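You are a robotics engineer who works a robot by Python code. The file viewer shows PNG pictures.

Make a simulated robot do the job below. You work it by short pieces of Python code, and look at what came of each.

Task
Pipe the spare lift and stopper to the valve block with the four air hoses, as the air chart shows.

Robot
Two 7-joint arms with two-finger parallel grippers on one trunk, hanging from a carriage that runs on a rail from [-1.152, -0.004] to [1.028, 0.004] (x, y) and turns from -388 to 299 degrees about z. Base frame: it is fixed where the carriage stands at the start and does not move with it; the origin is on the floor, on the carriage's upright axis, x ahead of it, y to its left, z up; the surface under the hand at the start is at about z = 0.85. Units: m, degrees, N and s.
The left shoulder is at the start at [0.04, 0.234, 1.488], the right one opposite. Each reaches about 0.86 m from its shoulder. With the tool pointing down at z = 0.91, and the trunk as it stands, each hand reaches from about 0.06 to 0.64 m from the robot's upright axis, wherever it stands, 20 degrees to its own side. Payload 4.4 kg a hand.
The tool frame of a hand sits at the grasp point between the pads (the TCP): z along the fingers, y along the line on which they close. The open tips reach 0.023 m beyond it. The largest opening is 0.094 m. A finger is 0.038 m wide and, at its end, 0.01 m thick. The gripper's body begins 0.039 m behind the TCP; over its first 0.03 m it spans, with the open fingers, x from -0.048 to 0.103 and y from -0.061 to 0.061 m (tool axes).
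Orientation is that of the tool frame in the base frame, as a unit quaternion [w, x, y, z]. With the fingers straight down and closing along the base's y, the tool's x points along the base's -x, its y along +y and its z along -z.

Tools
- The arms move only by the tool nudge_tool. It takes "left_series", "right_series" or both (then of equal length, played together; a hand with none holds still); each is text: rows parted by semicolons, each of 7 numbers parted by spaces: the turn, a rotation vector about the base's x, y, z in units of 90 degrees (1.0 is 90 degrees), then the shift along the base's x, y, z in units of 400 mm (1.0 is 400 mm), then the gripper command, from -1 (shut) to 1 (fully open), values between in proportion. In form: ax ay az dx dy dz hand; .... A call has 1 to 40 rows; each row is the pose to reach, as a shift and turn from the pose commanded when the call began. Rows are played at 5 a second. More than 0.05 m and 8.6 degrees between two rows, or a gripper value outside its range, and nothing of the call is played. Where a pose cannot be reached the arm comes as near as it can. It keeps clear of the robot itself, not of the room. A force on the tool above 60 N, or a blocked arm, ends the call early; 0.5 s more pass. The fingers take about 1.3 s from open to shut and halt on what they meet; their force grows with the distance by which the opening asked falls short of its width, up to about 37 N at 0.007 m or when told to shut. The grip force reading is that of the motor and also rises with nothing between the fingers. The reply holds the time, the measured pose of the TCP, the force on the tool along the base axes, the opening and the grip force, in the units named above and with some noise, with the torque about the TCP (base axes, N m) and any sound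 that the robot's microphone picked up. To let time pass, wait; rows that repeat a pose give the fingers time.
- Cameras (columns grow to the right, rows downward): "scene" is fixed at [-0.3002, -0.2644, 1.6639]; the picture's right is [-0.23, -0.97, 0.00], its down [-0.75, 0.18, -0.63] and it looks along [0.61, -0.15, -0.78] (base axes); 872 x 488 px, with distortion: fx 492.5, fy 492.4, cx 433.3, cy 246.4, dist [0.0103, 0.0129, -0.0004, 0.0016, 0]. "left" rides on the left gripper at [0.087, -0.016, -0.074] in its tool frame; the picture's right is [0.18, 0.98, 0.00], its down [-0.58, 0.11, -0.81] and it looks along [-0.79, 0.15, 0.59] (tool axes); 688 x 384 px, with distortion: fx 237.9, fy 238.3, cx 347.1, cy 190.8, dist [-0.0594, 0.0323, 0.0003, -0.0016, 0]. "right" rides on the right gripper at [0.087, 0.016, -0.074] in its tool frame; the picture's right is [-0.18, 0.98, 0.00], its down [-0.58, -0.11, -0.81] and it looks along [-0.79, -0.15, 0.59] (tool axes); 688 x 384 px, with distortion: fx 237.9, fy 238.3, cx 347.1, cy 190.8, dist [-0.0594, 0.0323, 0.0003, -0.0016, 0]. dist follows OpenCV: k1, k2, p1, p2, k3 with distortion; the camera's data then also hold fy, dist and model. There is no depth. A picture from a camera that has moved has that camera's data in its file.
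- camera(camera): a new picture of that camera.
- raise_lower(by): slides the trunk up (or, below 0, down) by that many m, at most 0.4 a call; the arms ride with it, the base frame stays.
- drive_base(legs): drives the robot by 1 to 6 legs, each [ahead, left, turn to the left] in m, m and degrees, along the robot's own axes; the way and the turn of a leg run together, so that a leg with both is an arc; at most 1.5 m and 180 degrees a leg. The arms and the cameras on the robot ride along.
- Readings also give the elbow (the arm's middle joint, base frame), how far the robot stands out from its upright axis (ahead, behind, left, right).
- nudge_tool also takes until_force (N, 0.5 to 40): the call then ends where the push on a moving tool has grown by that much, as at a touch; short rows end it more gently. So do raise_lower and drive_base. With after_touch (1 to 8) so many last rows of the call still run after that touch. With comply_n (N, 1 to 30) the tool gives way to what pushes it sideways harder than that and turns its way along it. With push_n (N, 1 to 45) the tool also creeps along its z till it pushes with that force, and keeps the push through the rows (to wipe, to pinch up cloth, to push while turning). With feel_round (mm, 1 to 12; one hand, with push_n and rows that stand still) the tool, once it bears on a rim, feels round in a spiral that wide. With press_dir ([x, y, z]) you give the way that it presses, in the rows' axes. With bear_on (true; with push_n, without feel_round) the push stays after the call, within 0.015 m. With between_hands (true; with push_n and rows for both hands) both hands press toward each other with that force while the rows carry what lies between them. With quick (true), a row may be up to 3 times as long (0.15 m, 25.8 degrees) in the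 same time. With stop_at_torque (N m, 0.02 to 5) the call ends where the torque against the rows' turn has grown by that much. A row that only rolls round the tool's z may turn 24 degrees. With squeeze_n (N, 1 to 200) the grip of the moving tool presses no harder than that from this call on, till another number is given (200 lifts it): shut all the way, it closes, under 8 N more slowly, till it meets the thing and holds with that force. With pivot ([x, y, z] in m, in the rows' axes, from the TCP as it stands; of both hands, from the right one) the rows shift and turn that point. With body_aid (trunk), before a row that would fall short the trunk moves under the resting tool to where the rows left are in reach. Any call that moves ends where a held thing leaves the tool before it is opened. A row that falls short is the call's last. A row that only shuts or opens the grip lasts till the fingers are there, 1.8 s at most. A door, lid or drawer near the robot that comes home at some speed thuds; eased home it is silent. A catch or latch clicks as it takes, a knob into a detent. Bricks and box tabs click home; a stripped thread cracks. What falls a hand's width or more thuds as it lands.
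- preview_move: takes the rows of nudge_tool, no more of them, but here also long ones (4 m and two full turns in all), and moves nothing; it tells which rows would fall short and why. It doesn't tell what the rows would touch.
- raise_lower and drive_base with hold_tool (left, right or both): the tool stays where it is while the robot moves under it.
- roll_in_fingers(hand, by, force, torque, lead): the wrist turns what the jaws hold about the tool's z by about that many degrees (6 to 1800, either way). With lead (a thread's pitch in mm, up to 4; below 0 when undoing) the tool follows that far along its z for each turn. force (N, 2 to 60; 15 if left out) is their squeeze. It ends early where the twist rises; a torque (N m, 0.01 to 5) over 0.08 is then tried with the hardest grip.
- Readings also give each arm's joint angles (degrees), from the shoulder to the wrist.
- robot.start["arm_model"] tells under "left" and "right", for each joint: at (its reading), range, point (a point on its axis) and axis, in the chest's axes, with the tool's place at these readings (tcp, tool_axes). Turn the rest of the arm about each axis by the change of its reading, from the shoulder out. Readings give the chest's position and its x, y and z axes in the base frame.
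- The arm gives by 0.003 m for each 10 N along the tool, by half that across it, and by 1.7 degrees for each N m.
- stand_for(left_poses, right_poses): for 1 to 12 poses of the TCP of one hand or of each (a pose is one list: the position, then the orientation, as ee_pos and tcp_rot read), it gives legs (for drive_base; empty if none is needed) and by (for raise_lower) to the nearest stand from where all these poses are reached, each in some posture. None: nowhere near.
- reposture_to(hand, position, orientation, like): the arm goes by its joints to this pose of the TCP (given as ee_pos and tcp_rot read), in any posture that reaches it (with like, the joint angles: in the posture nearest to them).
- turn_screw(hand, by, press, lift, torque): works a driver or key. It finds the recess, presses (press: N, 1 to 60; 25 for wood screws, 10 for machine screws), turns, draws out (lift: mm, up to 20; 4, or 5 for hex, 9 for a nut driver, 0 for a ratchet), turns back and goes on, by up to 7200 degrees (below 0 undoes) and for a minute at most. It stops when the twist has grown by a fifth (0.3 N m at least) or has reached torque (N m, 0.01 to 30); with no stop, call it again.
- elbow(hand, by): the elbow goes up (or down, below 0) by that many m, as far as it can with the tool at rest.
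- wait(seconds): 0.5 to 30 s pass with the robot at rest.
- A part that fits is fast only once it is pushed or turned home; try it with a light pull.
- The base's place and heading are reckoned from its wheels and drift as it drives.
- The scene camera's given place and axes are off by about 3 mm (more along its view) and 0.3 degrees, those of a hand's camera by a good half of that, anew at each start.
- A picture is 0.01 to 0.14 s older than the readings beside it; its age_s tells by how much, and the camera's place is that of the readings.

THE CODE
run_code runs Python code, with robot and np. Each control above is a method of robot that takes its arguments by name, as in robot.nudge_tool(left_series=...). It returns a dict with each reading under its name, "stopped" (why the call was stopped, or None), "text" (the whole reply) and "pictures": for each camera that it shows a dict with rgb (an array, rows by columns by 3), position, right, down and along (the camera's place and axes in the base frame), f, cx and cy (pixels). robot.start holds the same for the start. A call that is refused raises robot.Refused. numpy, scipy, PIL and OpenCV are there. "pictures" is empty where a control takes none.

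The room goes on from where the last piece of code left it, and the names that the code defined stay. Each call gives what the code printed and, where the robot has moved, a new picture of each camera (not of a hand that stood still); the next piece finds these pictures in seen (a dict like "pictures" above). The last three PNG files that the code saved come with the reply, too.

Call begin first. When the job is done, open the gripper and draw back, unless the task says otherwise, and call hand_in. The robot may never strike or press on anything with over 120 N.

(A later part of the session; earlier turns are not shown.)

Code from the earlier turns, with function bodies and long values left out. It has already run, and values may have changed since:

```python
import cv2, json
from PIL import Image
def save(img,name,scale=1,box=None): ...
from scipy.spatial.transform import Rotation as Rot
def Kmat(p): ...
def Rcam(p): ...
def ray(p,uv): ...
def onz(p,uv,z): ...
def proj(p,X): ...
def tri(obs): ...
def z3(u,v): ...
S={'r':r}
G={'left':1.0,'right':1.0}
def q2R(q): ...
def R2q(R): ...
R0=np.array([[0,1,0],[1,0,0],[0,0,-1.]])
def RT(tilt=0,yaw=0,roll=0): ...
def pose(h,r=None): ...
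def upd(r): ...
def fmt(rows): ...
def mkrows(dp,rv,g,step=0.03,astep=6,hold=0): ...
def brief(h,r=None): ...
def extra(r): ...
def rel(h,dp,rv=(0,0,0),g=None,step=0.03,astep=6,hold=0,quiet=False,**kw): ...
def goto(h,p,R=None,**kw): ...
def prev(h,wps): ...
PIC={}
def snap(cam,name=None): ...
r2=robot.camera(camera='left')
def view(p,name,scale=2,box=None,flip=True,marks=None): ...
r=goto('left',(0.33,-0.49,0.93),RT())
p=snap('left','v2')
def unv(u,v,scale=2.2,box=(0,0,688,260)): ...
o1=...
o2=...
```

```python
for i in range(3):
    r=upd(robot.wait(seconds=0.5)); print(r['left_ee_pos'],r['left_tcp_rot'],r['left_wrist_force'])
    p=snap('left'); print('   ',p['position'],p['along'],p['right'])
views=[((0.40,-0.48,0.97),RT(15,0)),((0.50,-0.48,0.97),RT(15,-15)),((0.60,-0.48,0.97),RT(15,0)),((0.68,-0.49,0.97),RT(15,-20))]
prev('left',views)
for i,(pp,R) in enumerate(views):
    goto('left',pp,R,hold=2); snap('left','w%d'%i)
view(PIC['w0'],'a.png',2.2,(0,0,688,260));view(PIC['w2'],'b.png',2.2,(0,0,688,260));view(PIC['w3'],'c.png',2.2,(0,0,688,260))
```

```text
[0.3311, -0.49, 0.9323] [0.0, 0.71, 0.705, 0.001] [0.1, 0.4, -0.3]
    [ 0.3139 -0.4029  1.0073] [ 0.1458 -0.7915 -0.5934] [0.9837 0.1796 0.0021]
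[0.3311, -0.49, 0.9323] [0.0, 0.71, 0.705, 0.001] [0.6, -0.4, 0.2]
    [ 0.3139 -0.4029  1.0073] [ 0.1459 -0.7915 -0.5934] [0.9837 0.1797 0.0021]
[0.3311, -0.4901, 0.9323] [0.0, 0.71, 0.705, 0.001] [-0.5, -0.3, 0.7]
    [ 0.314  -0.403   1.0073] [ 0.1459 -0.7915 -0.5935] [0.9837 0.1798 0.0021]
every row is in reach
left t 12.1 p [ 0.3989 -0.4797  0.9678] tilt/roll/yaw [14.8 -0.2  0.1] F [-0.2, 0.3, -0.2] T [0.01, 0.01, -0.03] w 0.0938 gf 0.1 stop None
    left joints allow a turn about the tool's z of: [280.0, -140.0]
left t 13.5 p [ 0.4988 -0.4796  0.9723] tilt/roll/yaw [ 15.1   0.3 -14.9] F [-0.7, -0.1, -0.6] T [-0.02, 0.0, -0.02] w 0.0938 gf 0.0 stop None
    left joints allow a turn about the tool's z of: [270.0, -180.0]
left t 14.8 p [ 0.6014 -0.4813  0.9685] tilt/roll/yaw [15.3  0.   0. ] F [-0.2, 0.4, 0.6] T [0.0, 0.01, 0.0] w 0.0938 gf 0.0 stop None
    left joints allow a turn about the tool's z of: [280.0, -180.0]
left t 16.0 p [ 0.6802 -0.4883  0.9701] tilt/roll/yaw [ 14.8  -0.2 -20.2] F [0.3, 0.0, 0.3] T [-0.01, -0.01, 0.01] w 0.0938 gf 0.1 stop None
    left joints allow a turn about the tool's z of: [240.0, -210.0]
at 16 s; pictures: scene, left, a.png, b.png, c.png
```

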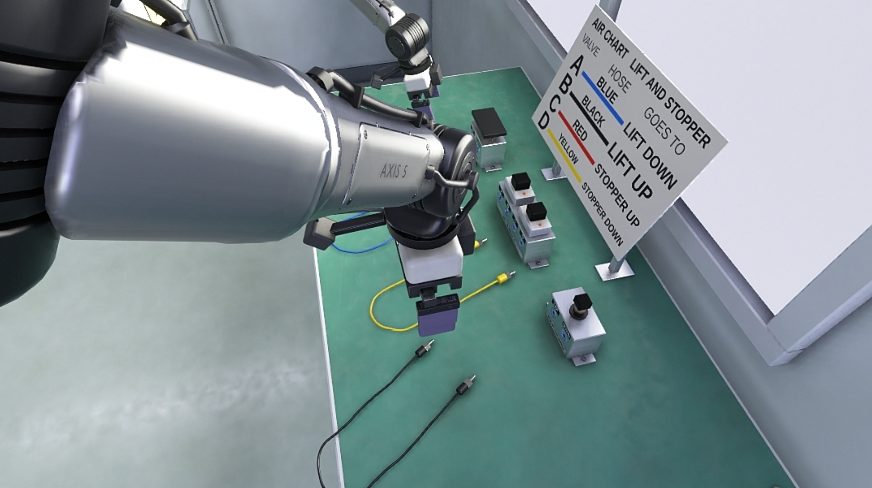

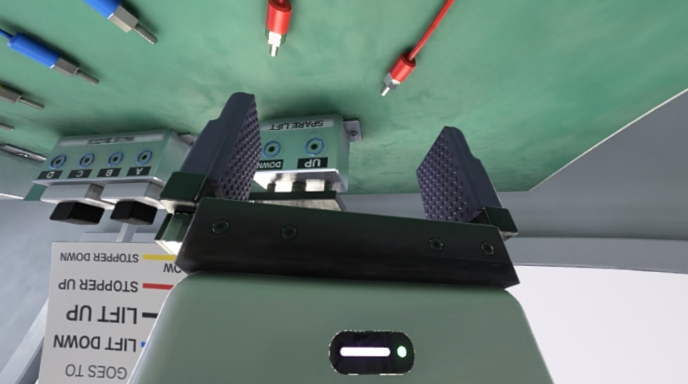

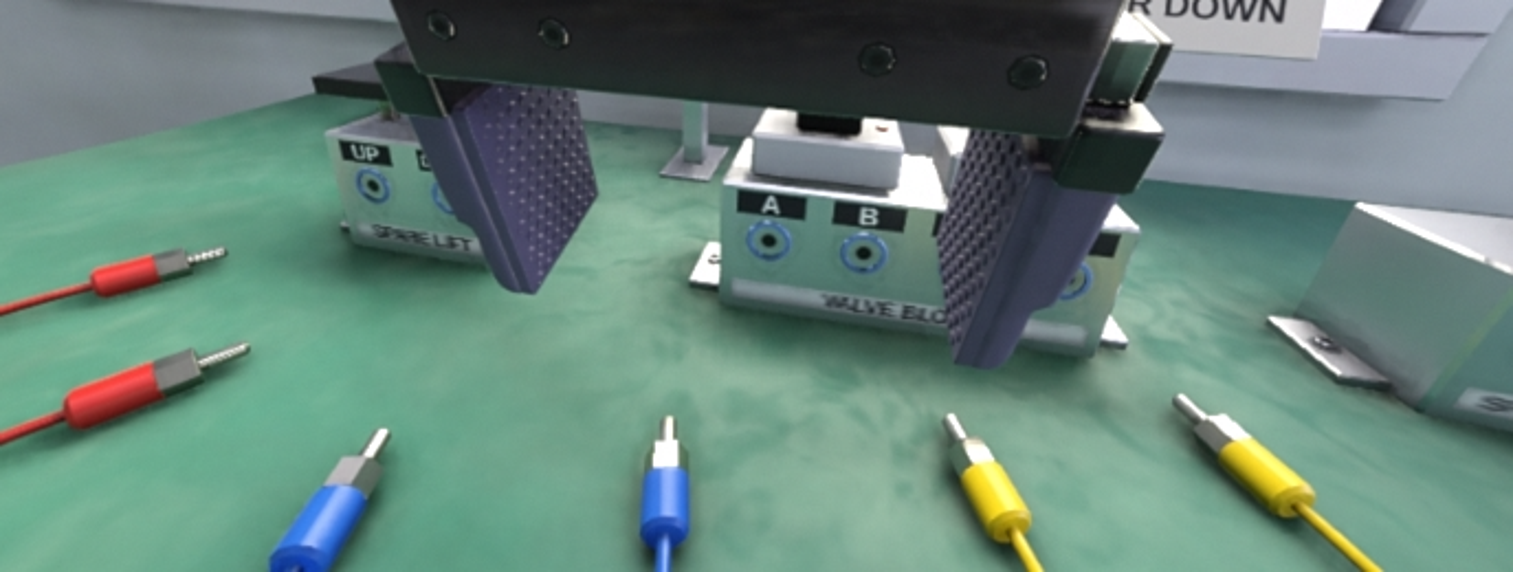

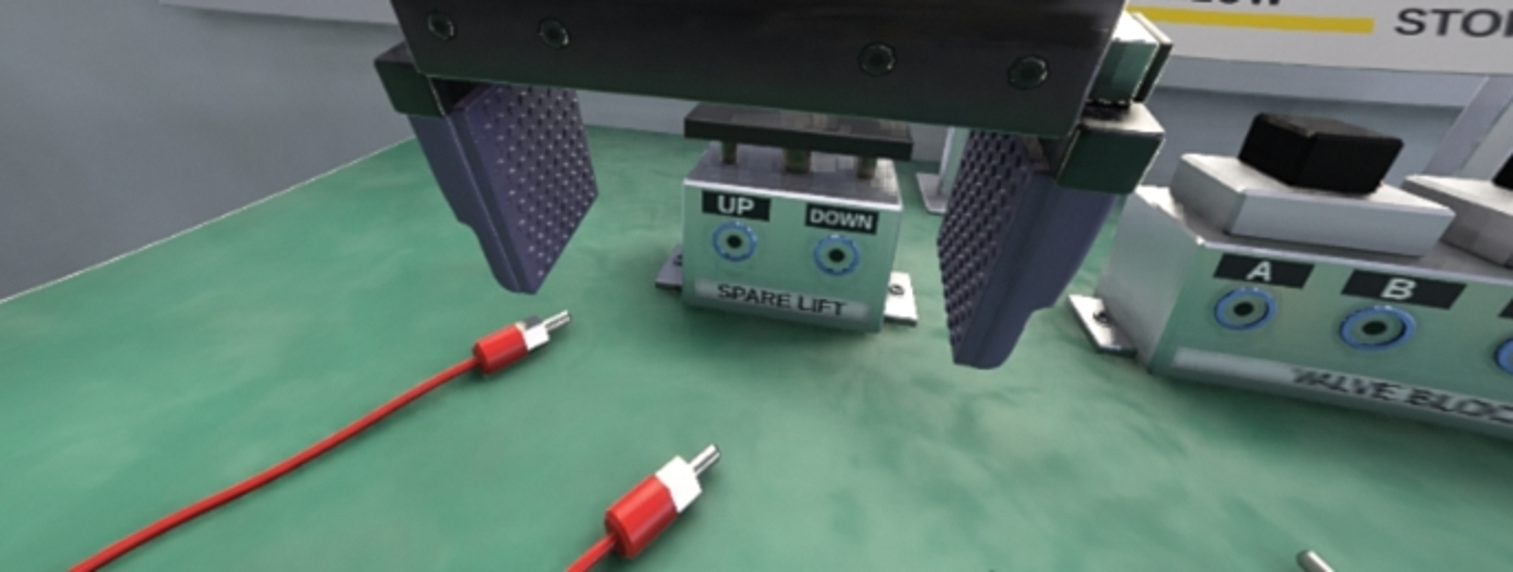

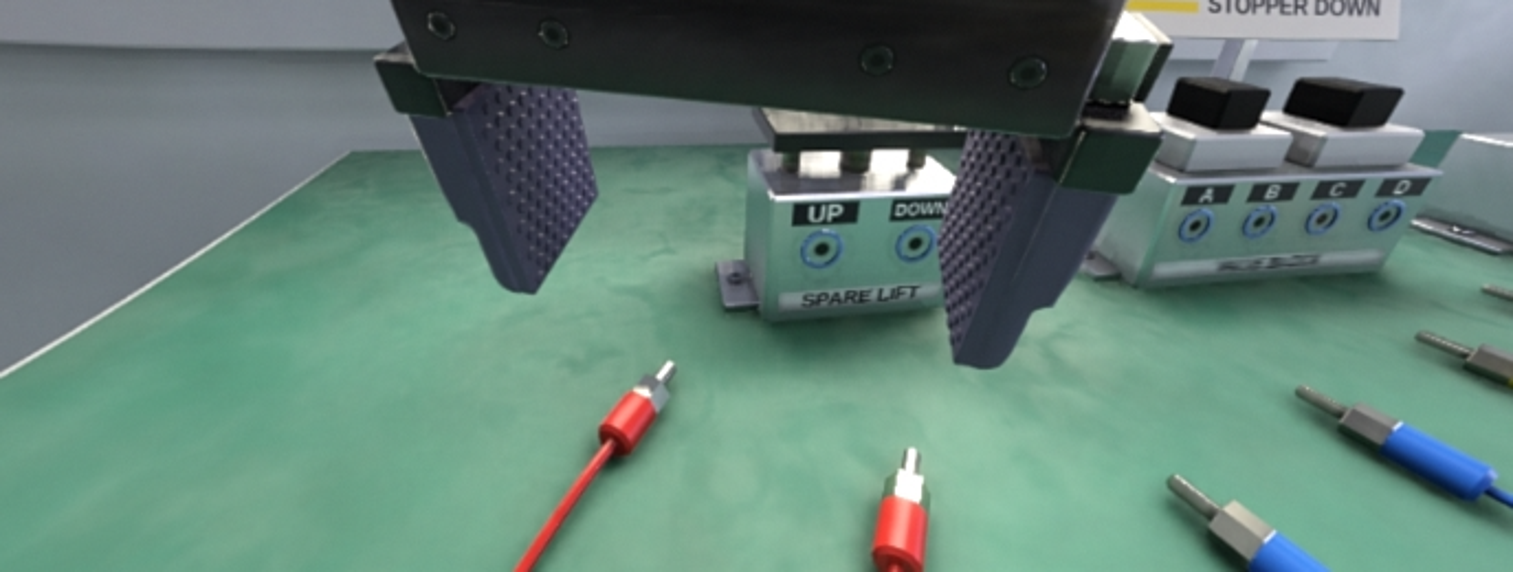

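```python
from scipy import ndimage as ndi
from scipy.optimize import least_squares
P={'LU':[0.617,-0.589,0.889],'LD':[0.571,-0.589,0.889],'A':[0.406,-0.589,0.889],'B':[0.361,-0.589,0.889],'C':[0.316,-0.589,0.889],'D':[0.272,-0.589,0.889],'SU':[0.102,-0.589,0.889],'SD':[0.057,-0.589,0.889]}
P={k:np.array(v) for k,v in P.items()}
def rect(p,c,e1,e2,half1,half2,res):
    a=np.arange(-half1,half1+res/2,res);b=np.arange(-half2,half2+res/2,res)
    A,B=np.meshgrid(a,b)
    X=np.array(c)+A[...,None]*np.array(e1)+B[...,None]*np.array(e2)
    uv=proj(p,X.reshape(-1,3)).reshape(len(b),len(a),2).astype(np.float32)
    return cv2.remap(p['rgb'].astype(np.uint8),uv[...,0],uv[...,1],cv2.INTER_CUBIC),X
def findport(p,c):
    res=0.00025
    im,X=rect(p,c,(-1,0,0),(0,0,-1),0.022,0.022,res)
    f=im.astype(np.float32); g=f.mean(2)
    n=49; yy,xx=np.mgrid[-n:n+1,-n:n+1]*res; rr=np.hypot(xx,yy)
    blue=f[...,2]-0.5*(f[...,0]+f[...,1])
    t1=((rr>0.007)&(rr<0.0105)).astype(np.float32)
    t2=-(rr<0.0033).astype(np.float32)[n-26:n+27,n-26:n+27]
    m1=cv2.matchTemplate(blue,t1,cv2.TM_CCOEFF_NORMED)
    m2=cv2.matchTemplate(g,t2,cv2.TM_CCOEFF_NORMED)[n-26:-(n-26),n-26:-(n-26)]
    m=m1+m2; i,j=np.unravel_index(m.argmax(),m.shape)
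    def sub(m,i,j):
        w=6;i0,j0=max(i-w,0),max(j-w,0); s=m[i0:i+w+1,j0:j+w+1]; a,b=np.unravel_index(s.argmax(),s.shape); a+=i0;b+=j0
        if 0<a<m.shape[0]-1 and 0<b<m.shape[1]-1:
            da=0.5*(m[a-1,b]-m[a+1,b])/(m[a-1,b]-2*m[a,b]+m[a+1,b]-1e-9); db=0.5*(m[a,b-1]-m[a,b+1])/(m[a,b-1]-2*m[a,b]+m[a,b+1]-1e-9)
        else: da=db=0
        return X[a+n,b+n]+np.array([-db*res,0,-da*res]),m[a,b]
    Xr,s1=sub(m1,i,j);Xh,s2=sub(m2,i,j)
    return dict(ring=proj(p,Xr)[0],hole=proj(p,Xh)[0],s1=s1,s2=s2,Xr=Xr,Xh=Xh,im=im)
def ports_in(name,keys=None,pr=True):
    p=PIC[name];out={}
    for k in keys or P:
        if (P[k]-p['position'])@p['along']<0.05: continue
        uv=proj(p,P[k])[0]
        if not(12<uv[0]<676 and 12<uv[1]<372): continue
        d=findport(p,P[k])
        if d['s1']>0.55 and d['s2']>0.7:
            out[k]=d
            if pr: print(name,k,'ring',d['Xr'],'hole',d['Xh'],round(float(d['s1']),2),round(float(d['s2']),2))
    return out
views=[((0.60,-0.53,0.93),RT(15,0)),((0.58,-0.50,0.93),RT(20,20)),((0.50,-0.46,1.0),RT(5,10)),((0.39,-0.53,0.93),RT(15,0)),((0.34,-0.50,0.94),RT(20,20)),((0.30,-0.53,0.93),RT(15,0)),((0.36,-0.50,0.94),RT(20,-20)),((0.22,-0.46,0.98),RT(10,-10))]
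prev('left',views)
for i,(pp,R) in enumerate(views):
    goto('left',pp,R,hold=2,quiet=True); snap('left','x%d'%i); brief('left')
OBS={n:ports_in(n) for n in PIC}
view(PIC['x3'],'a.png',4,(200,60,520,230));view(PIC['x0'],'b.png',4,(200,60,520,230))
```

```text
every row is in reach
left t 17.4 p [ 0.5995 -0.5296  0.9308] tilt/roll/yaw [14.7 -0.   0.3] F [0.4, 0.7, -0.5] T [-0.03, 0.01, -0.02] w 0.0938 gf 0.1 stop None
left t 18.7 p [ 0.5806 -0.501   0.929 ] tilt/roll/yaw [20.4  0.4 20. ] F [0.3, 0.7, 0.5] T [-0.01, 0.0, 0.0] w 0.0938 gf 0.0 stop None
left t 20.1 p [ 0.4997 -0.4606  1.0004] tilt/roll/yaw [ 5.  -0.3  9.8] F [-0.8, 0.5, 0.0] T [0.0, -0.01, 0.04] w 0.0938 gf 0.1 stop None
left t 21.6 p [ 0.3912 -0.5289  0.9293] tilt/roll/yaw [14.9  0.1 -0. ] F [0.6, 0.4, -0.5] T [-0.01, 0.01, -0.01] w 0.0938 gf 0.0 stop None
left t 23.0 p [ 0.3395 -0.4993  0.9405] tilt/roll/yaw [20.   0.1 20. ] F [0.2, -0.3, -0.4] T [0.01, 0.01, 0.0] w 0.0938 gf 0.1 stop None
left t 24.4 p [ 0.2997 -0.5307  0.9306] tilt/roll/yaw [15.4 -0.1 -0.1] F [0.3, 0.5, -0.6] T [0.0, 0.01, 0.02] w 0.0938 gf 0.0 stop None
left t 25.9 p [ 0.3591 -0.4988  0.9393] tilt/roll/yaw [ 19.5   0.  -20.2] F [0.2, -0.2, -0.5] T [-0.01, 0.0, 0.01] w 0.0938 gf 0.0 stop None
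left t 27.6 p [ 0.2228 -0.462   0.9809] tilt/roll/yaw [10.2 -0.4 -9.7] F [0.2, -0.6, -0.5] T [0.03, 0.02, 0.02] w 0.0938 gf 0.1 stop None
v1 LU ring [ 0.6235 -0.589   0.8879] hole [ 0.6233 -0.589   0.8882] 0.68 0.87
v1 LD ring [ 0.5753 -0.589   0.8881] hole [ 0.575  -0.589   0.8881] 0.74 0.88
v1 A ring [ 0.4048 -0.589   0.8886] hole [ 0.4047 -0.589   0.8888] 0.76 0.9
v1 B ring [ 0.3607 -0.589   0.8888] hole [ 0.3608 -0.589   0.8889] 0.81 0.89
v1 C ring [ 0.3166 -0.589   0.8889] hole [ 0.3169 -0.589   0.889 ] 0.81 0.89
v1 D ring [ 0.2727 -0.589   0.8891] hole [ 0.273  -0.589   0.8893] 0.83 0.9
v1 SU ring [ 0.1032 -0.589   0.8895] hole [ 0.104  -0.589   0.8898] 0.83 0.88
v1 SD ring [ 0.0555 -0.589   0.8897] hole [ 0.0565 -0.589   0.8899] 0.81 0.85
v2 LU ring [ 0.6268 -0.589   0.889 ] hole [ 0.6268 -0.589   0.8888] 0.68 0.85
v2 LD ring [ 0.579  -0.589   0.8889] hole [ 0.5786 -0.589   0.889 ] 0.76 0.89
v2 SU ring [ 0.1033 -0.589   0.8896] hole [ 0.1043 -0.589   0.8898] 0.85 0.89
w0 LU ring [ 0.6247 -0.589   0.8899] hole [ 0.6244 -0.589   0.8901] 0.77 0.89
w0 A ring [ 0.4062 -0.589   0.8903] hole [ 0.4063 -0.589   0.8905] 0.83 0.92
w0 B ring [ 0.3623 -0.589   0.8903] hole [ 0.3625 -0.589   0.8905] 0.85 0.92
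w1 LU ring [ 0.6234 -0.589   0.8891] hole [ 0.6233 -0.589   0.8892] 0.85 0.92
w1 A ring [ 0.4056 -0.589   0.8893] hole [ 0.4061 -0.589   0.8895] 0.84 0.9
w1 D ring [ 0.2744 -0.589   0.8895] hole [ 0.2752 -0.589   0.8896] 0.83 0.87
w1 SU ring [ 0.1058 -0.589   0.8896] hole [ 0.1074 -0.589   0.8897] 0.81 0.85
w2 LU ring [ 0.6241 -0.589   0.888 ] hole [ 0.6242 -0.589   0.8882] 0.84 0.92
w2 LD ring [ 0.576  -0.589   0.8879] hole [ 0.5761 -0.589   0.8881] 0.84 0.91
w2 A ring [ 0.4057 -0.589   0.8879] hole [ 0.4064 -0.589   0.8882] 0.86 0.91
w2 B ring [ 0.3617 -0.589   0.888 ] hole [ 0.3626 -0.589   0.8882] 0.86 0.89
w3 LU ring [ 0.6237 -0.589   0.8887] hole [ 0.6241 -0.589   0.889 ] 0.85 0.89
w3 LD ring [ 0.5755 -0.589   0.8886] hole [ 0.5762 -0.589   0.8889] 0.8 0.89
w3 A ring [ 0.4051 -0.589   0.8884] hole [ 0.4064 -0.589   0.8885] 0.8 0.87
w3 B ring [ 0.3614 -0.589   0.8884] hole [ 0.3625 -0.589   0.8886] 0.78 0.87
w3 C ring [ 0.3173 -0.589   0.8884] hole [ 0.3187 -0.589   0.8884] 0.76 0.84
w3 D ring [ 0.2732 -0.589   0.8885] hole [ 0.275  -0.589   0.8885] 0.73 0.81
x0 LU ring [ 0.6238 -0.589   0.8881] hole [ 0.6238 -0.589   0.8884] 0.88 0.92
x0 LD ring [ 0.576  -0.589   0.8881] hole [ 0.5761 -0.589   0.8884] 0.88 0.91
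x0 A ring [ 0.4065 -0.589   0.8881] hole [ 0.4074 -0.589   0.8883] 0.88 0.86
x1 LU ring [ 0.6249 -0.589   0.8892] hole [ 0.6248 -0.589   0.8894] 0.87 0.91
x1 LD ring [ 0.5771 -0.589   0.8892] hole [ 0.5771 -0.589   0.8895] 0.88 0.92
x2 LU ring [ 0.6243 -0.589   0.8876] hole [ 0.6241 -0.589   0.8878] 0.78 0.9
x2 LD ring [ 0.5759 -0.589   0.8877] hole [ 0.5759 -0.589   0.888 ] 0.79 0.89
x2 B ring [ 0.3614 -0.589   0.8882] hole [ 0.3618 -0.589   0.8884] 0.82 0.9
x2 C ring [ 0.3173 -0.589   0.8882] hole [ 0.3178 -0.589   0.8885] 0.84 0.91
x2 D ring [ 0.2733 -0.589   0.8883] hole [ 0.2741 -0.589   0.8886] 0.84 0.89
x3 LU ring [ 0.6232 -0.589   0.8907] hole [ 0.6224 -0.589   0.8907] 0.8 0.89
x3 LD ring [ 0.5754 -0.589   0.8907] hole [ 0.5748 -0.589   0.8909] 0.84 0.9
x3 A ring [ 0.4065 -0.589   0.8909] hole [ 0.4065 -0.589   0.8911] 0.87 0.93
x3 B ring [ 0.3629 -0.589   0.8909] hole [ 0.363  -0.589   0.8912] 0.88 0.92
x3 D ring [ 0.2756 -0.589   0.8911] hole [ 0.2761 -0.589   0.8912] 0.86 0.93
x4 A ring [ 0.4064 -0.589   0.8918] hole [ 0.4063 -0.589   0.8919] 0.83 0.91
x4 B ring [ 0.3624 -0.589   0.8919] hole [ 0.3625 -0.589   0.892 ] 0.84 0.92
x4 C ring [ 0.3188 -0.589   0.8919] hole [ 0.3188 -0.589   0.8921] 0.88 0.93
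x5 LU ring [ 0.6246 -0.589   0.8908] hole [ 0.6234 -0.589   0.8909] 0.8 0.87
x5 LD ring [ 0.5764 -0.589   0.8907] hole [ 0.5755 -0.589   0.8909] 0.81 0.88
x5 B ring [ 0.362  -0.589   0.8907] hole [ 0.3622 -0.589   0.8911] 0.76 0.9
x5 C ring [ 0.3187 -0.589   0.8909] hole [ 0.3187 -0.589   0.8911] 0.87 0.93
x5 D ring [ 0.2749 -0.589   0.8909] hole [ 0.275  -0.589   0.8912] 0.89 0.92
x5 SU ring [ 0.1061 -0.589   0.8911] hole [ 0.107  -0.589   0.8914] 0.87 0.88
x6 LD ring [ 0.5748 -0.589   0.8902] hole [ 0.5744 -0.589   0.8904] 0.88 0.92
x6 A ring [ 0.405  -0.589   0.8895] hole [ 0.4052 -0.589   0.8898] 0.71 0.82
x6 B ring [ 0.3618 -0.589   0.8896] hole [ 0.3619 -0.589   0.8899] 0.88 0.93
x6 C ring [ 0.3178 -0.589   0.8898] hole [ 0.3182 -0.589   0.8899] 0.87 0.92
x6 D ring [ 0.2743 -0.589   0.8896] hole [ 0.2747 -0.589   0.8898] 0.86 0.92
x6 SU ring [ 0.1054 -0.589   0.8894] hole [ 0.1064 -0.589   0.8895] 0.81 0.87
x6 SD ring [ 0.0576 -0.589   0.8893] hole [ 0.059  -0.589   0.8893] 0.8 0.85
x7 LD ring [ 0.575  -0.589   0.8894] hole [ 0.5744 -0.589   0.8896] 0.78 0.9
x7 A ring [ 0.4053 -0.589   0.8895] hole [ 0.4051 -0.589   0.8896] 0.81 0.91
x7 D ring [ 0.2738 -0.589   0.8895] hole [ 0.2739 -0.589   0.8896] 0.83 0.91
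at 28 s; pictures: scene, left, a.png, b.png
```

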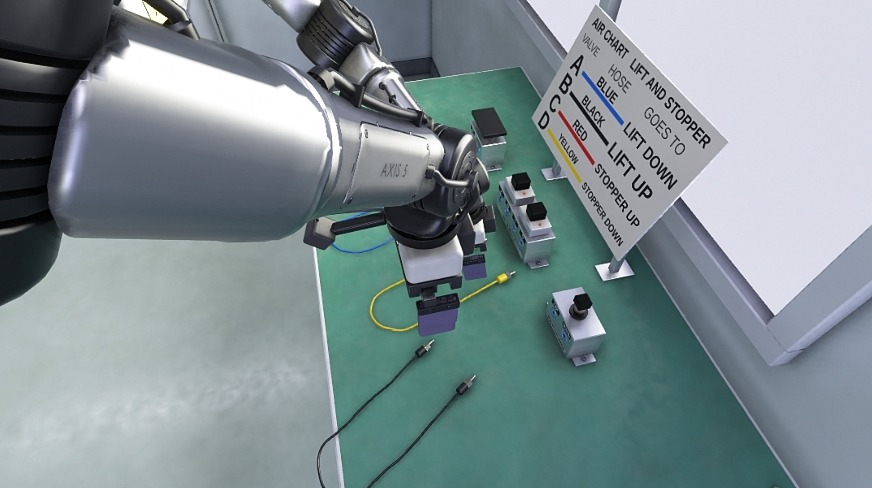

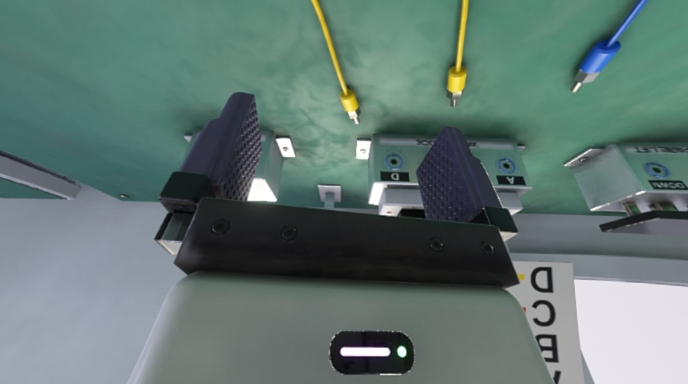

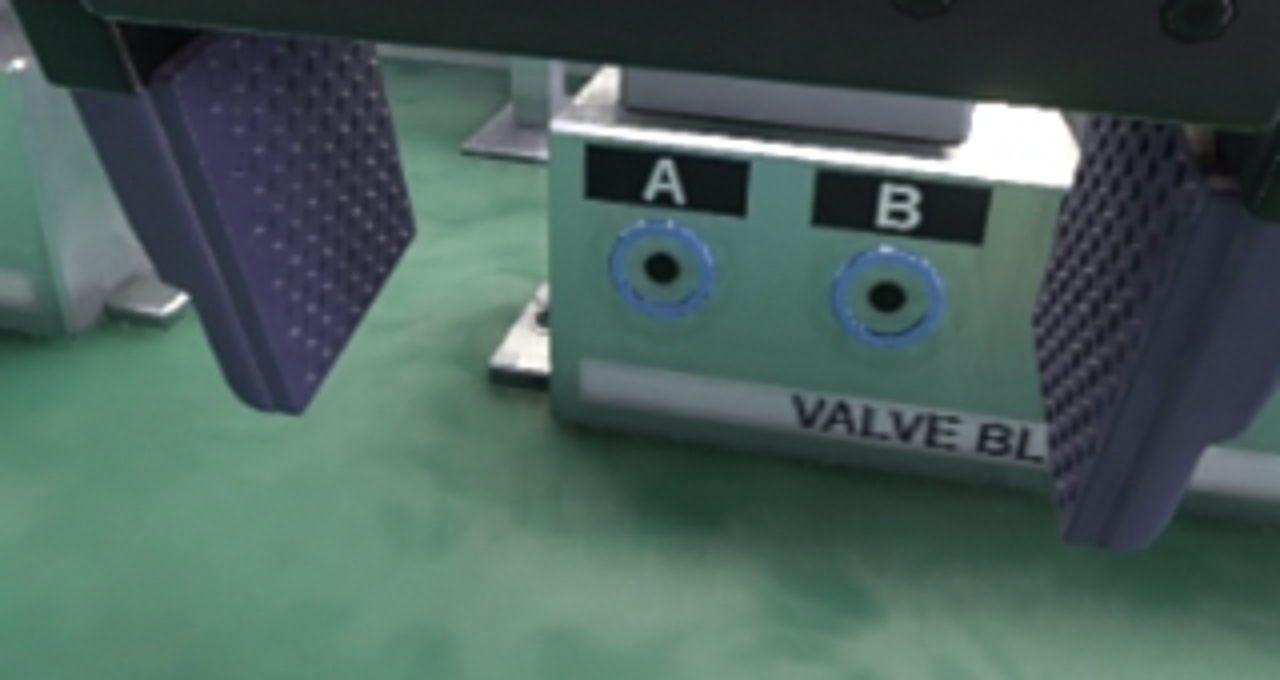

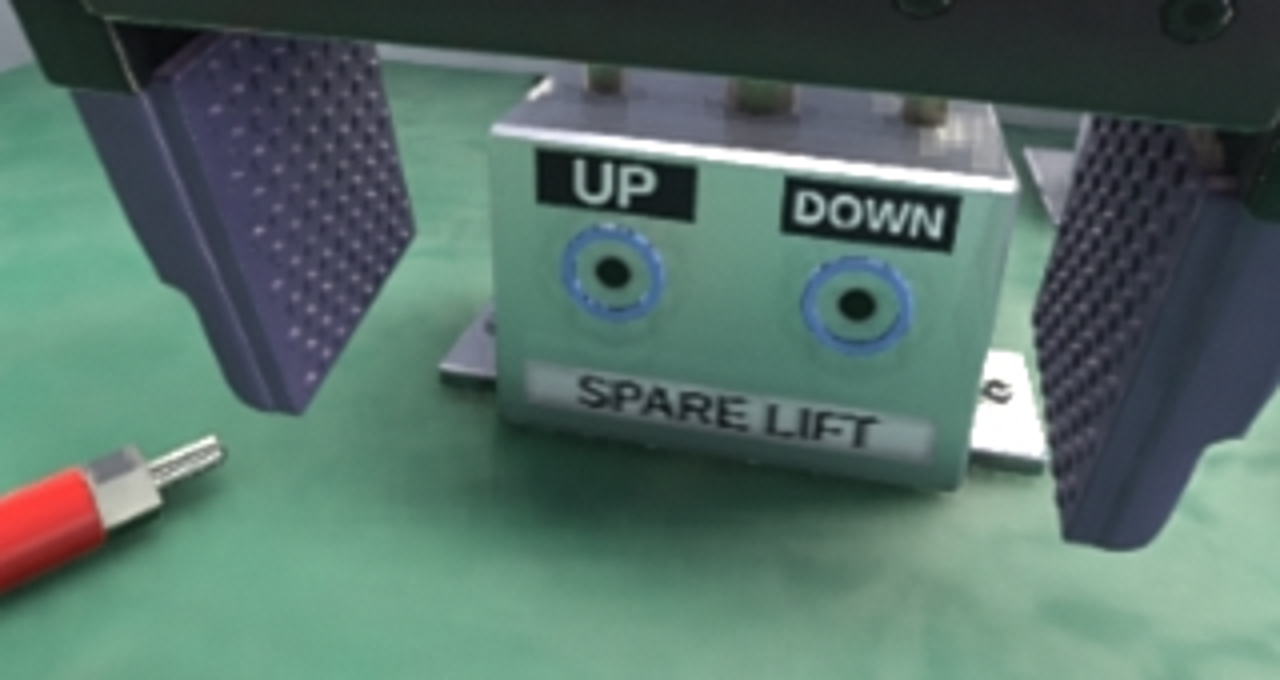

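```python
def adj(p,t,w,mt=np.zeros(3),mw=np.zeros(3)):
    # mount offset (camera axes) and per view offset (base axes, turn about the TCP)
    R=Rcam(p); pos=np.array(p['position'])+R@mt; R=R@Rot.from_rotvec(mw).as_matrix()
    D=Rot.from_rotvec(w).as_matrix(); c=p.get('tcp',pos)
    pos=c+D@(pos-c)+t; R=D@R
    q=dict(p); q['position']=pos; q['right'],q['down'],q['along']=R.T
    if 'tcp' in p: q['tcp']=c+t; q['R']=D@p['R']
    return q
names=[n for n in OBS if len(OBS[n])>=2]; keys=list(P)
def unpack(x):
    return x[:3],x[3:6],{k:x[6+3*i:9+3*i] for i,k in enumerate(keys)},{n:x[30+6*i:36+6*i] for i,n in enumerate(names)}
def resid(x):
    mt,mw,PP,V=unpack(x); res=[mt/0.0015,mw/np.radians(0.2)]
    for n in names:
        q=adj(PIC[n],V[n][:3],V[n][3:],mt,mw); ks=list(OBS[n])
        uv=proj(q,np.array([PP[k] for k in ks]))
        res.append(((uv-np.array([OBS[n][k]['hole'] for k in ks]))/0.15).ravel())
        res.append(V[n][:3]/0.001); res.append(V[n][3:]/np.radians(0.1))
    return np.concatenate(res)
x0=np.concatenate([np.zeros(6)]+[P[k] for k in keys]+[np.zeros(6*len(names))])
s=least_squares(resid,x0,x_scale=0.001,loss='soft_l1')
mt,mw,PP,V=unpack(s.x)
cov=np.linalg.inv(s.jac.T@s.jac); sd=np.sqrt(np.diag(cov))
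print('mount',mt*1000,np.degrees(mw),sd[:3]*1000,np.degrees(sd[3:6]),'cost',s.cost,len(s.fun))
for i,k in enumerate(keys): print(k,PP[k],sd[6+3*i:9+3*i]*1000)
for n in names: print(n,np.round(V[n][:3]*1000,1),np.round(np.degrees(V[n][3:]),2))
```

```text
mount [-0.0782  0.534  -1.5504] [-0.1973  0.0235 -0.145 ] [1.0782 1.4285 1.321 ] [0.1589 0.1183 0.1231] cost 14.564262613210506 214
LU [ 0.6239 -0.5882  0.8909] [1.1994 1.3046 1.6453]
LD [ 0.576  -0.5883  0.891 ] [1.1901 1.2525 1.6198]
A [ 0.4061 -0.5889  0.8911] [1.2016 1.2252 1.6197]
B [ 0.3622 -0.589   0.8913] [1.1929 1.2557 1.6362]
C [ 0.3184 -0.5891  0.8913] [1.1833 1.3017 1.6609]
D [ 0.2744 -0.5894  0.8914] [1.1972 1.358  1.7013]
SU [ 0.1044 -0.5901  0.8915] [1.701  1.7457 1.9561]
SD [ 0.0565 -0.5903  0.8915] [2.0622 1.8946 2.0633]
v1 [ 1.6 -0.1  0.4] [-0.01 -0.03 -0.06]
v2 [-0.4 -1.7 -0.7] [ 0.   -0.04 -0.  ]
w0 [-0.  -0.3 -0.8] [ 0.01 -0.   -0.03]
w1 [0.4 0.2 0.3] [-0.   -0.02 -0.04]
w2 [ 0.1 -0.2  0.8] [-0.02  0.04 -0.  ]
w3 [-0.4 -0.1 -0.1] [0.   0.04 0.05]
x0 [0.1 0.6 1.3] [-0.    0.05  0.01]
x1 [-0.7  0.2 -0. ] [0.   0.01 0.  ]
x2 [ 0.6 -0.3  0.5] [-0.02  0.   -0.02]
x3 [-0.5  0.8 -0.6] [ 0.01 -0.06  0.04]
x4 [-0.1 -0.  -1.9] [ 0.01  0.   -0.01]
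x5 [-0.3  0.  -0.8] [ 0.01  0.01 -0.02]
x6 [0.3 0.3 0.3] [-0.    0.05  0.05]
x7 [0.  0.1 0.7] [-0.01 -0.01  0.04]
at 28 s; pictures: none, as the robot has not moved
```

```python
P={k:np.array(v) for k,v in PP.items()}
MT={'left':(mt.copy(),mw.copy())}
Q={n:adj(PIC[n],V[n][:3],V[n][3:],mt,mw) for n in names}
def T(**kw):
    X,e=tri([(Q[n],unv(*uv)) for n,uv in kw.items()]); return X,np.abs(e).max()
print('platform front top left',T(w2=(686,120),w3=(775,132),v1=(243,54)))
print('platform front bottom left',T(w2=(685,137),w3=(775,150),v1=(248,68)))
print('lift top front left',T(w2=(686,182),w3=(770,196),w0=(326,131)))
print('valve body top front left',T(w2=(1199,240),w3=(1175,180),w0=(725,184)))
print('valve body bottom front left',T(w2=(1146,372),w3=(1136,289),w0=(722,305)))
print('valve1 top front left',T(w2=(1243,187),w3=(1196,142),w0=(753,138)))
print('coil top front left',T(w2=(1298,131),w3=(1203,91)))
print('red2 tip',T(w2=(714,451),w3=(912,451),w0=(247,347)))
print('red2 hexfront',T(w2=(690,472),w3=(908,483),w0=(197,361)))
print('red2 back',T(w2=(622,535),w0=(70,411)))
print('red1 tip',T(w2=(567,317),w3=(670,366),w0=(224,253)))
print('red1 back',T(w2=(482,360),w3=(614,440),w0=(97,283)))
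p=Q['w0']
im,X=rect(p,(0.47,-0.47,0.857),(-1,0,0),(0,1,0),0.09,0.05,0.00015); Image.fromarray(im).save('a.png')
p=snap('scene'); save(p,'b.png',4,(350,150,600,360))
```

```text
platform front top left (array([ 0.649 , -0.5924,  0.9472]), np.float64(0.9))
platform front bottom left (array([ 0.6488, -0.5905,  0.9395]), np.float64(0.9))
lift top front left (array([ 0.6491, -0.5913,  0.9177]), np.float64(0.8))
valve body top front left (array([ 0.4285, -0.5918,  0.9177]), np.float64(1.5))
valve body bottom front left (array([ 0.428 , -0.591 ,  0.8489]), np.float64(1.5))
valve1 top front left (array([ 0.4173, -0.5972,  0.9393]), np.float64(2.9))
coil top front left (array([ 0.3852, -0.6271,  0.9588]), np.float64(0.9))
red2 tip (array([ 0.6119, -0.505 ,  0.8563]), np.float64(0.8))
red2 hexfront (array([ 0.6186, -0.4936,  0.8579]), np.float64(1.1))
red2 back (array([ 0.6316, -0.4693,  0.8585]), np.float64(0.4))
red1 tip (array([ 0.6961, -0.558 ,  0.8555]), np.float64(0.6))
red1 back (array([ 0.7169, -0.5237,  0.8567]), np.float64(0.6))
at 28 s; pictures: a.png, b.png
```

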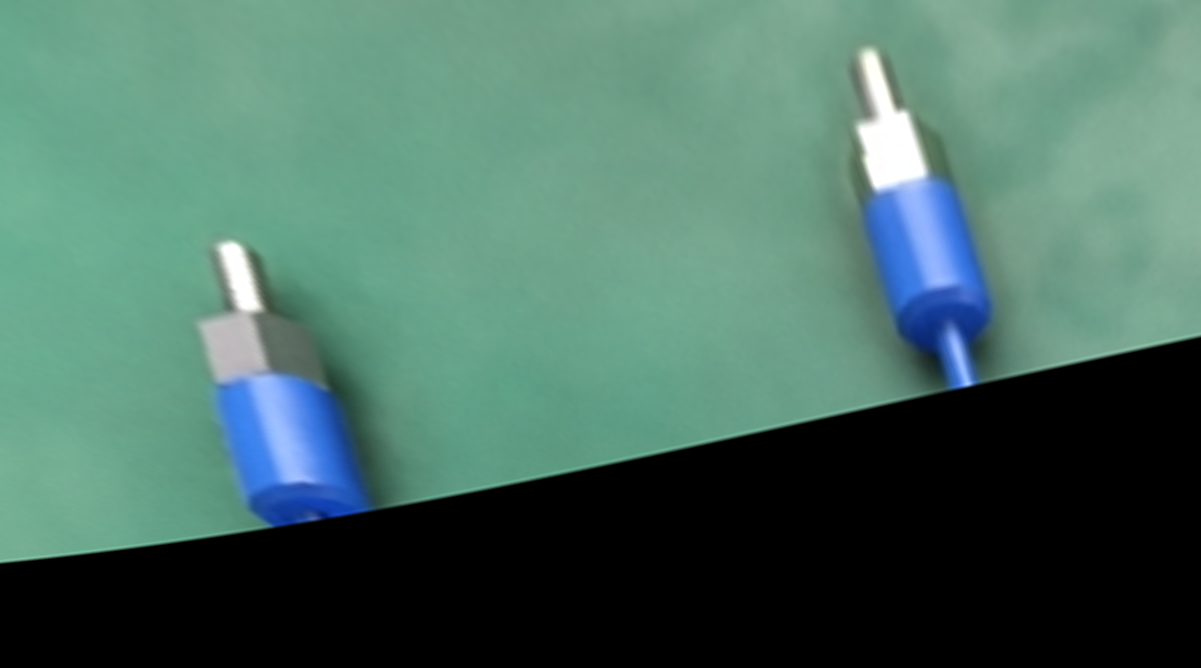

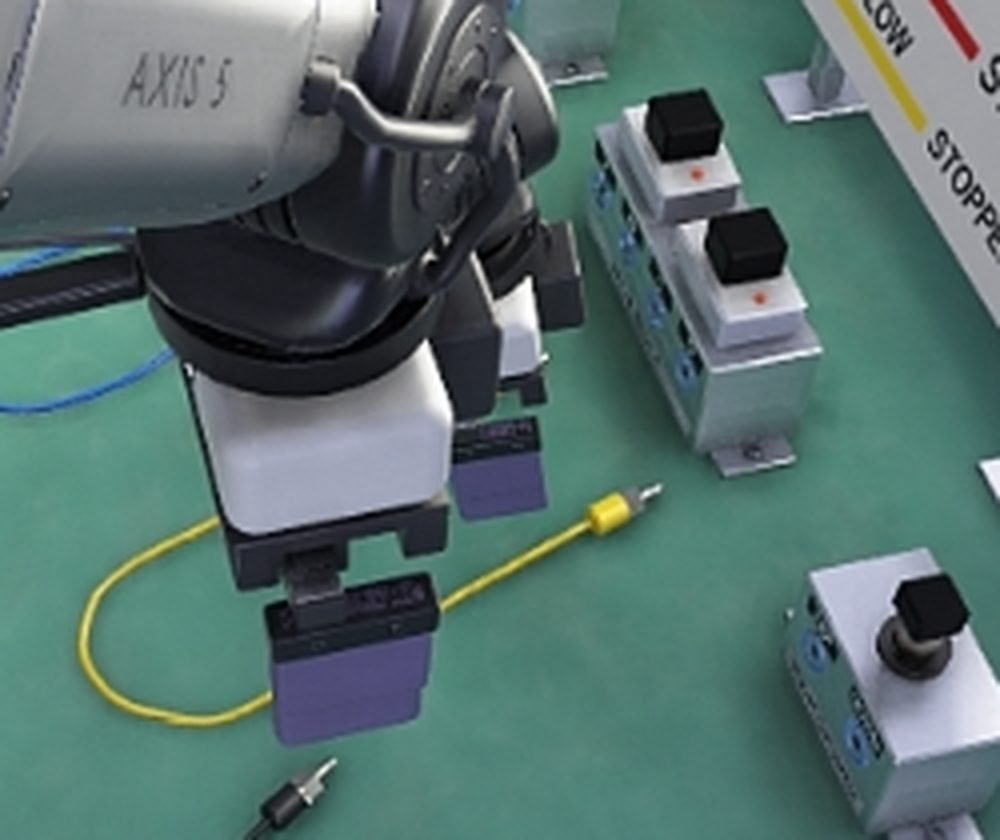

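```python
goto('left',(0.42,-0.42,1.03),RT(0,0),g=-0.4)
prev('right',[((0.10,-0.40,1.18),RT(20,45)),((0.22,-0.42,1.12),RT(45,90))])
r=upd(robot.elbow(hand='right',by=-0.25)); print(r['text'])
prev('right',[((0.10,-0.40,1.18),RT(20,45)),((0.22,-0.42,1.12),RT(45,90))])
```

```text
left t 29.5 p [ 0.418  -0.4183  1.0295] tilt/roll/yaw [ 0.1  0.6 -0. ] F [-0.5, -0.4, 0.5] T [0.03, 0.01, 0.01] w 0.0282 gf 0.1 stop None
    left joints allow a turn about the tool's z of: [260.0, -140.0]
right hand would fall short: row 2 (row 2: joint 1 at its end (1 is at the shoulder); short by 0.079 m and 30.0 degrees; another posture of the arm reaches the last pose; with body_aid the robot looks for a place from which the rows are in reach)
time_s: 31.3
left_ee_pos: [0.4166, -0.4192, 1.0278]
left_tcp_rot: [-0.003, 0.707, 0.707, -0.003]
left_wrist_force: [0.5, 0.7, 0.1]
left_ft_torque: [-0.01, 0.03, 0.02]
left_gripper_width: 0.0282
left_gripper_force: 0.0
left_joint angles: [44.0, 17.9, -78.6, 93.7, 46.7, -87.6, 71.8]
left_elbow: [0.7185, -0.296, 1.2231]
right_ee_pos: [-0.0006, -0.3298, 1.2271]
right_tcp_rot: [-0.001, 0.707, 0.708, 0.001]
right_wrist_force: [-0.8, 1.0, -0.3]
right_ft_torque: [-0.03, -0.02, -0.01]
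right_gripper_width: 0.094
right_gripper_force: 0.0
right_joint angles: [-56.2, 95.2, 36.1, 131.7, 78.5, -73.1, 47.3]
right_elbow: [-0.2081, -0.0964, 1.4916]
right hand out of reach, approached as far as the arm can: row 1
trunk travel left (down, up): [-0.625, 0.145]
robot x, y, heading: [0.3961, 0.0013, -89.7]
stands out: [0.469, 0.094, 0.389, 0.68]
chest position: [0.3981, 0.0014, 1.482]
chest axes: [[0.003, -1.0, 0.0002], [1.0, 0.003, -0.0001], [0.0001, 0.0002, 1.0]]
right hand would fall short: row 2 (row 2: joint 1 at its end (1 is at the shoulder); short by 0.074 m and 28.0 degrees; another posture of the arm reaches the last pose; with body_aid the robot looks for a place from which the rows are in reach)
at 31 s; pictures: scene, left
```

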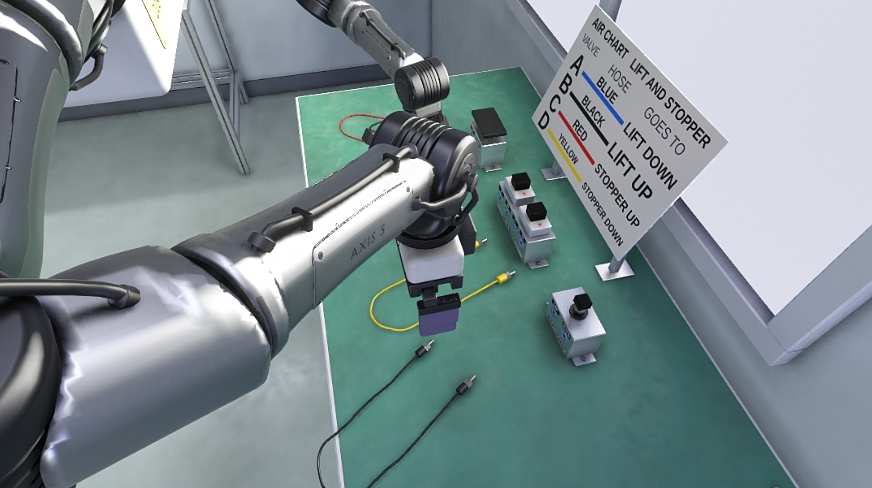

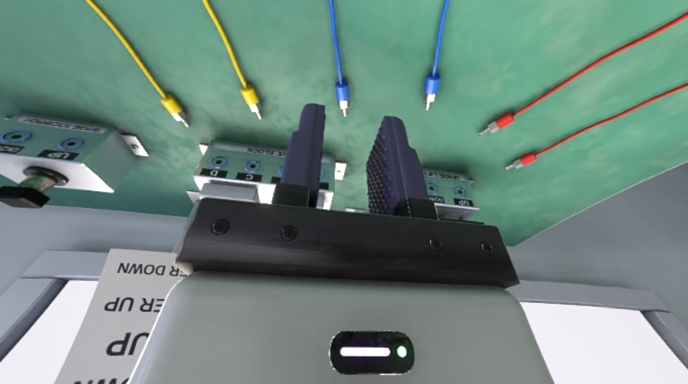

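```python
AM=robot.start['arm_model']
def fk(h,q,r=None,full=False):
    m=AM[h]; R=np.eye(3); t=np.zeros(3); pts=[]
    for i in range(7):
        a=np.array(m['axis'][i]);a=a/np.linalg.norm(a); c=np.array(m['point'][i])
        pts.append(R@c+t)
        Ri=Rot.from_rotvec(a*np.radians(q[i]-m['at'][i])).as_matrix()
        t=t+R@(c-Ri@c); R=R@Ri
    p=R@np.array(m['tcp'])+t; Rt=R@np.array(m['tool_axes']).T
    r=r or S['r']; C=np.array(r['chest axes']).T; c0=np.array(r['chest position'])
    if full: return C@p+c0,C@Rt,np.array(pts)@C.T+c0
    return C@p+c0,C@Rt
for h in('left','right'): print(fk(h,S['r'][h+'_joint angles'])[0],pose(h)[0])
def ik(h,p,R,q0):
    lo,hi=np.array(AM[h]['range']).T
    def f(q):
        pp,RR=fk(h,q); return np.concatenate([(pp-p)*1000,np.degrees(Rot.from_matrix(RR@R.T).as_rotvec())*3,(q-q0)*0.01])
    s=least_squares(f,np.clip(q0,lo+6,hi-6),bounds=(lo+5,hi-5)); return s.x,np.linalg.norm(s.fun[:6])
rng=np.random.default_rng(0)
for tgt in [((0.22,-0.42,1.12),RT(45,90)),((0.1,-0.40,1.12),RT(0,0))]:
    print(tgt[0])
    lo,hi=np.array(AM['right']['range']).T
    for k in range(10):
        q,e=ik('right',np.array(tgt[0]),tgt[1],rng.uniform(lo,hi)*0.6)
        if e<1: print(np.round(q),fk('right',q,full=True)[2][3])
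```

```text
[ 0.4167 -0.4186  1.0283] [ 0.4166 -0.4192  1.0278]
[-0.     -0.3299  1.2275] [-0.0006 -0.3298  1.2271]
(0.22, -0.42, 1.12)
[  94.   45. -142.  109.  -17.   14.   76.] [-0.0878 -0.3183  1.4779]
[   7.    6.    5.  109.   55. -110.  -72.] [ 0.121  -0.1155  1.1165]
[  12.   35.  -23.  109. -103.   79.  122.] [-0.0431 -0.1334  1.1828]
[  15.   40.  -29.  109. -100.   74.  123.] [-0.064  -0.1423  1.2015]
[   9.   29.  -16.  109. -108.   87.  120.] [-0.0098 -0.1233  1.1596]
[ 16.  41. -31. 109.  80. -72. -57.] [-0.0696 -0.1452  1.2073]
[ 19.  45. -37. 109.  83. -67. -56.] [-0.0864 -0.1553  1.2268]
[ 13.  36. -24. 109.  77. -78. -58.] [-0.0473 -0.135   1.1863]
(0.1, -0.4, 1.12)
[ 29.  56. -50. 118.  57. -91.  50.] [-0.1326 -0.1704  1.292 ]
[ 49.  61. -75. 118.  63. -80.  56.] [-0.1495 -0.2005  1.3516]
[  13.   41.  -23.  118.   45. -108.   37.] [-0.0713 -0.1326  1.2042]
[  11.   38.  -20.  118.   43. -110.   34.] [-0.0583 -0.1283  1.1924]
[ 31.  57. -52. 118.  58. -90.  51.] [-0.1346 -0.1728  1.2969]
at 31 s; pictures: none, as the robot has not moved
```

```python
r=upd(robot.reposture_to(hand='right',position=[0.08,-0.38,1.18],orientation=R2q(RT(0,0)),like=[25,52,-45,122,55,-98,48])); print(r['text'])
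r=prev('right',[((0.15,-0.40,1.15),RT(20,45)),((0.24,-0.42,1.11),RT(45,90))])
if 'every row' in r['text']:
    goto('right',(0.15,-0.40,1.15),RT(20,45)); goto('right',(0.24,-0.42,1.11),RT(45,90),hold=2)
    p=snap('right','prof')
    c,Rl=pose('left')
    im,X=rect(p,c+np.array([0,0,0.04]),(0,-1,0),(0,0,-1),0.12,0.08,0.0002)
    for gx in np.arange(-0.12,0.121,0.02): cv2.line(im,(int(round((gx+0.12)/0.0002)),0),(int(round((gx+0.12)/0.0002)),800),(255,255,0) if abs(gx)>1e-6 else (255,0,0),1)
    for gz in np.arange(-0.08,0.081,0.02): cv2.line(im,(0,int(round((gz+0.08)/0.0002))),(1200,int(round((gz+0.08)/0.0002))),(255,255,0) if abs(gz-0.04)>1e-6 else (255,0,0),1)
    Image.fromarray(im).save('a.png')
```

```text
time_s: 34.9
left_ee_pos: [0.4177, -0.4186, 1.0299]
left_tcp_rot: [-0.003, 0.707, 0.707, -0.003]
left_wrist_force: [0.1, 0.0, -0.3]
left_ft_torque: [0.0, 0.04, -0.01]
left_gripper_width: 0.0282
left_gripper_force: 0.1
left_joint angles: [44.1, 18.0, -78.5, 94.0, 46.8, -87.8, 72.0]
left_elbow: [0.7187, -0.2993, 1.223]
right_ee_pos: [0.0792, -0.3796, 1.179]
right_tcp_rot: [0.002, 0.708, 0.706, 0.0]
right_wrist_force: [0.9, -0.5, 0.1]
right_ft_torque: [-0.04, 0.01, -0.01]
right_gripper_width: 0.094
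right_gripper_force: 0.0
right_joint angles: [25.4, 60.0, -37.8, 125.7, 62.9, -98.4, 50.2]
right_elbow: [-0.1519, -0.15, 1.306]
trunk travel left (down, up): [-0.62, 0.15]
robot x, y, heading: [0.3961, 0.0013, -89.7]
stands out: [0.469, 0.094, 0.389, 0.631]
chest position: [0.3991, 0.0016, 1.4816]
chest axes: [[0.0029, -1.0, 0.0001], [1.0, 0.0029, 0.0], [0.0, 0.0001, 1.0]]
every row is in reach
right t 37.2 p [ 0.1509 -0.4014  1.1513] tilt/roll/yaw [19.6  0.4 45.3] F [-0.5, -0.1, -0.3] T [0.0, 0.02, -0.03] w 0.094 gf 0.1 stop None
    right joints allow a turn about the tool's z of: [200.0, -190.0]
right t 39.5 p [ 0.2384 -0.4206  1.1097] tilt/roll/yaw [45.4 -0.1 89.9] F [-0.3, -1.2, -0.7] T [0.02, 0.0, 0.01] w 0.094 gf 0.1 stop None
    right joints allow a turn about the tool's z of: [230.0, -110.0]
at 39 s; pictures: scene, right, a.png
```

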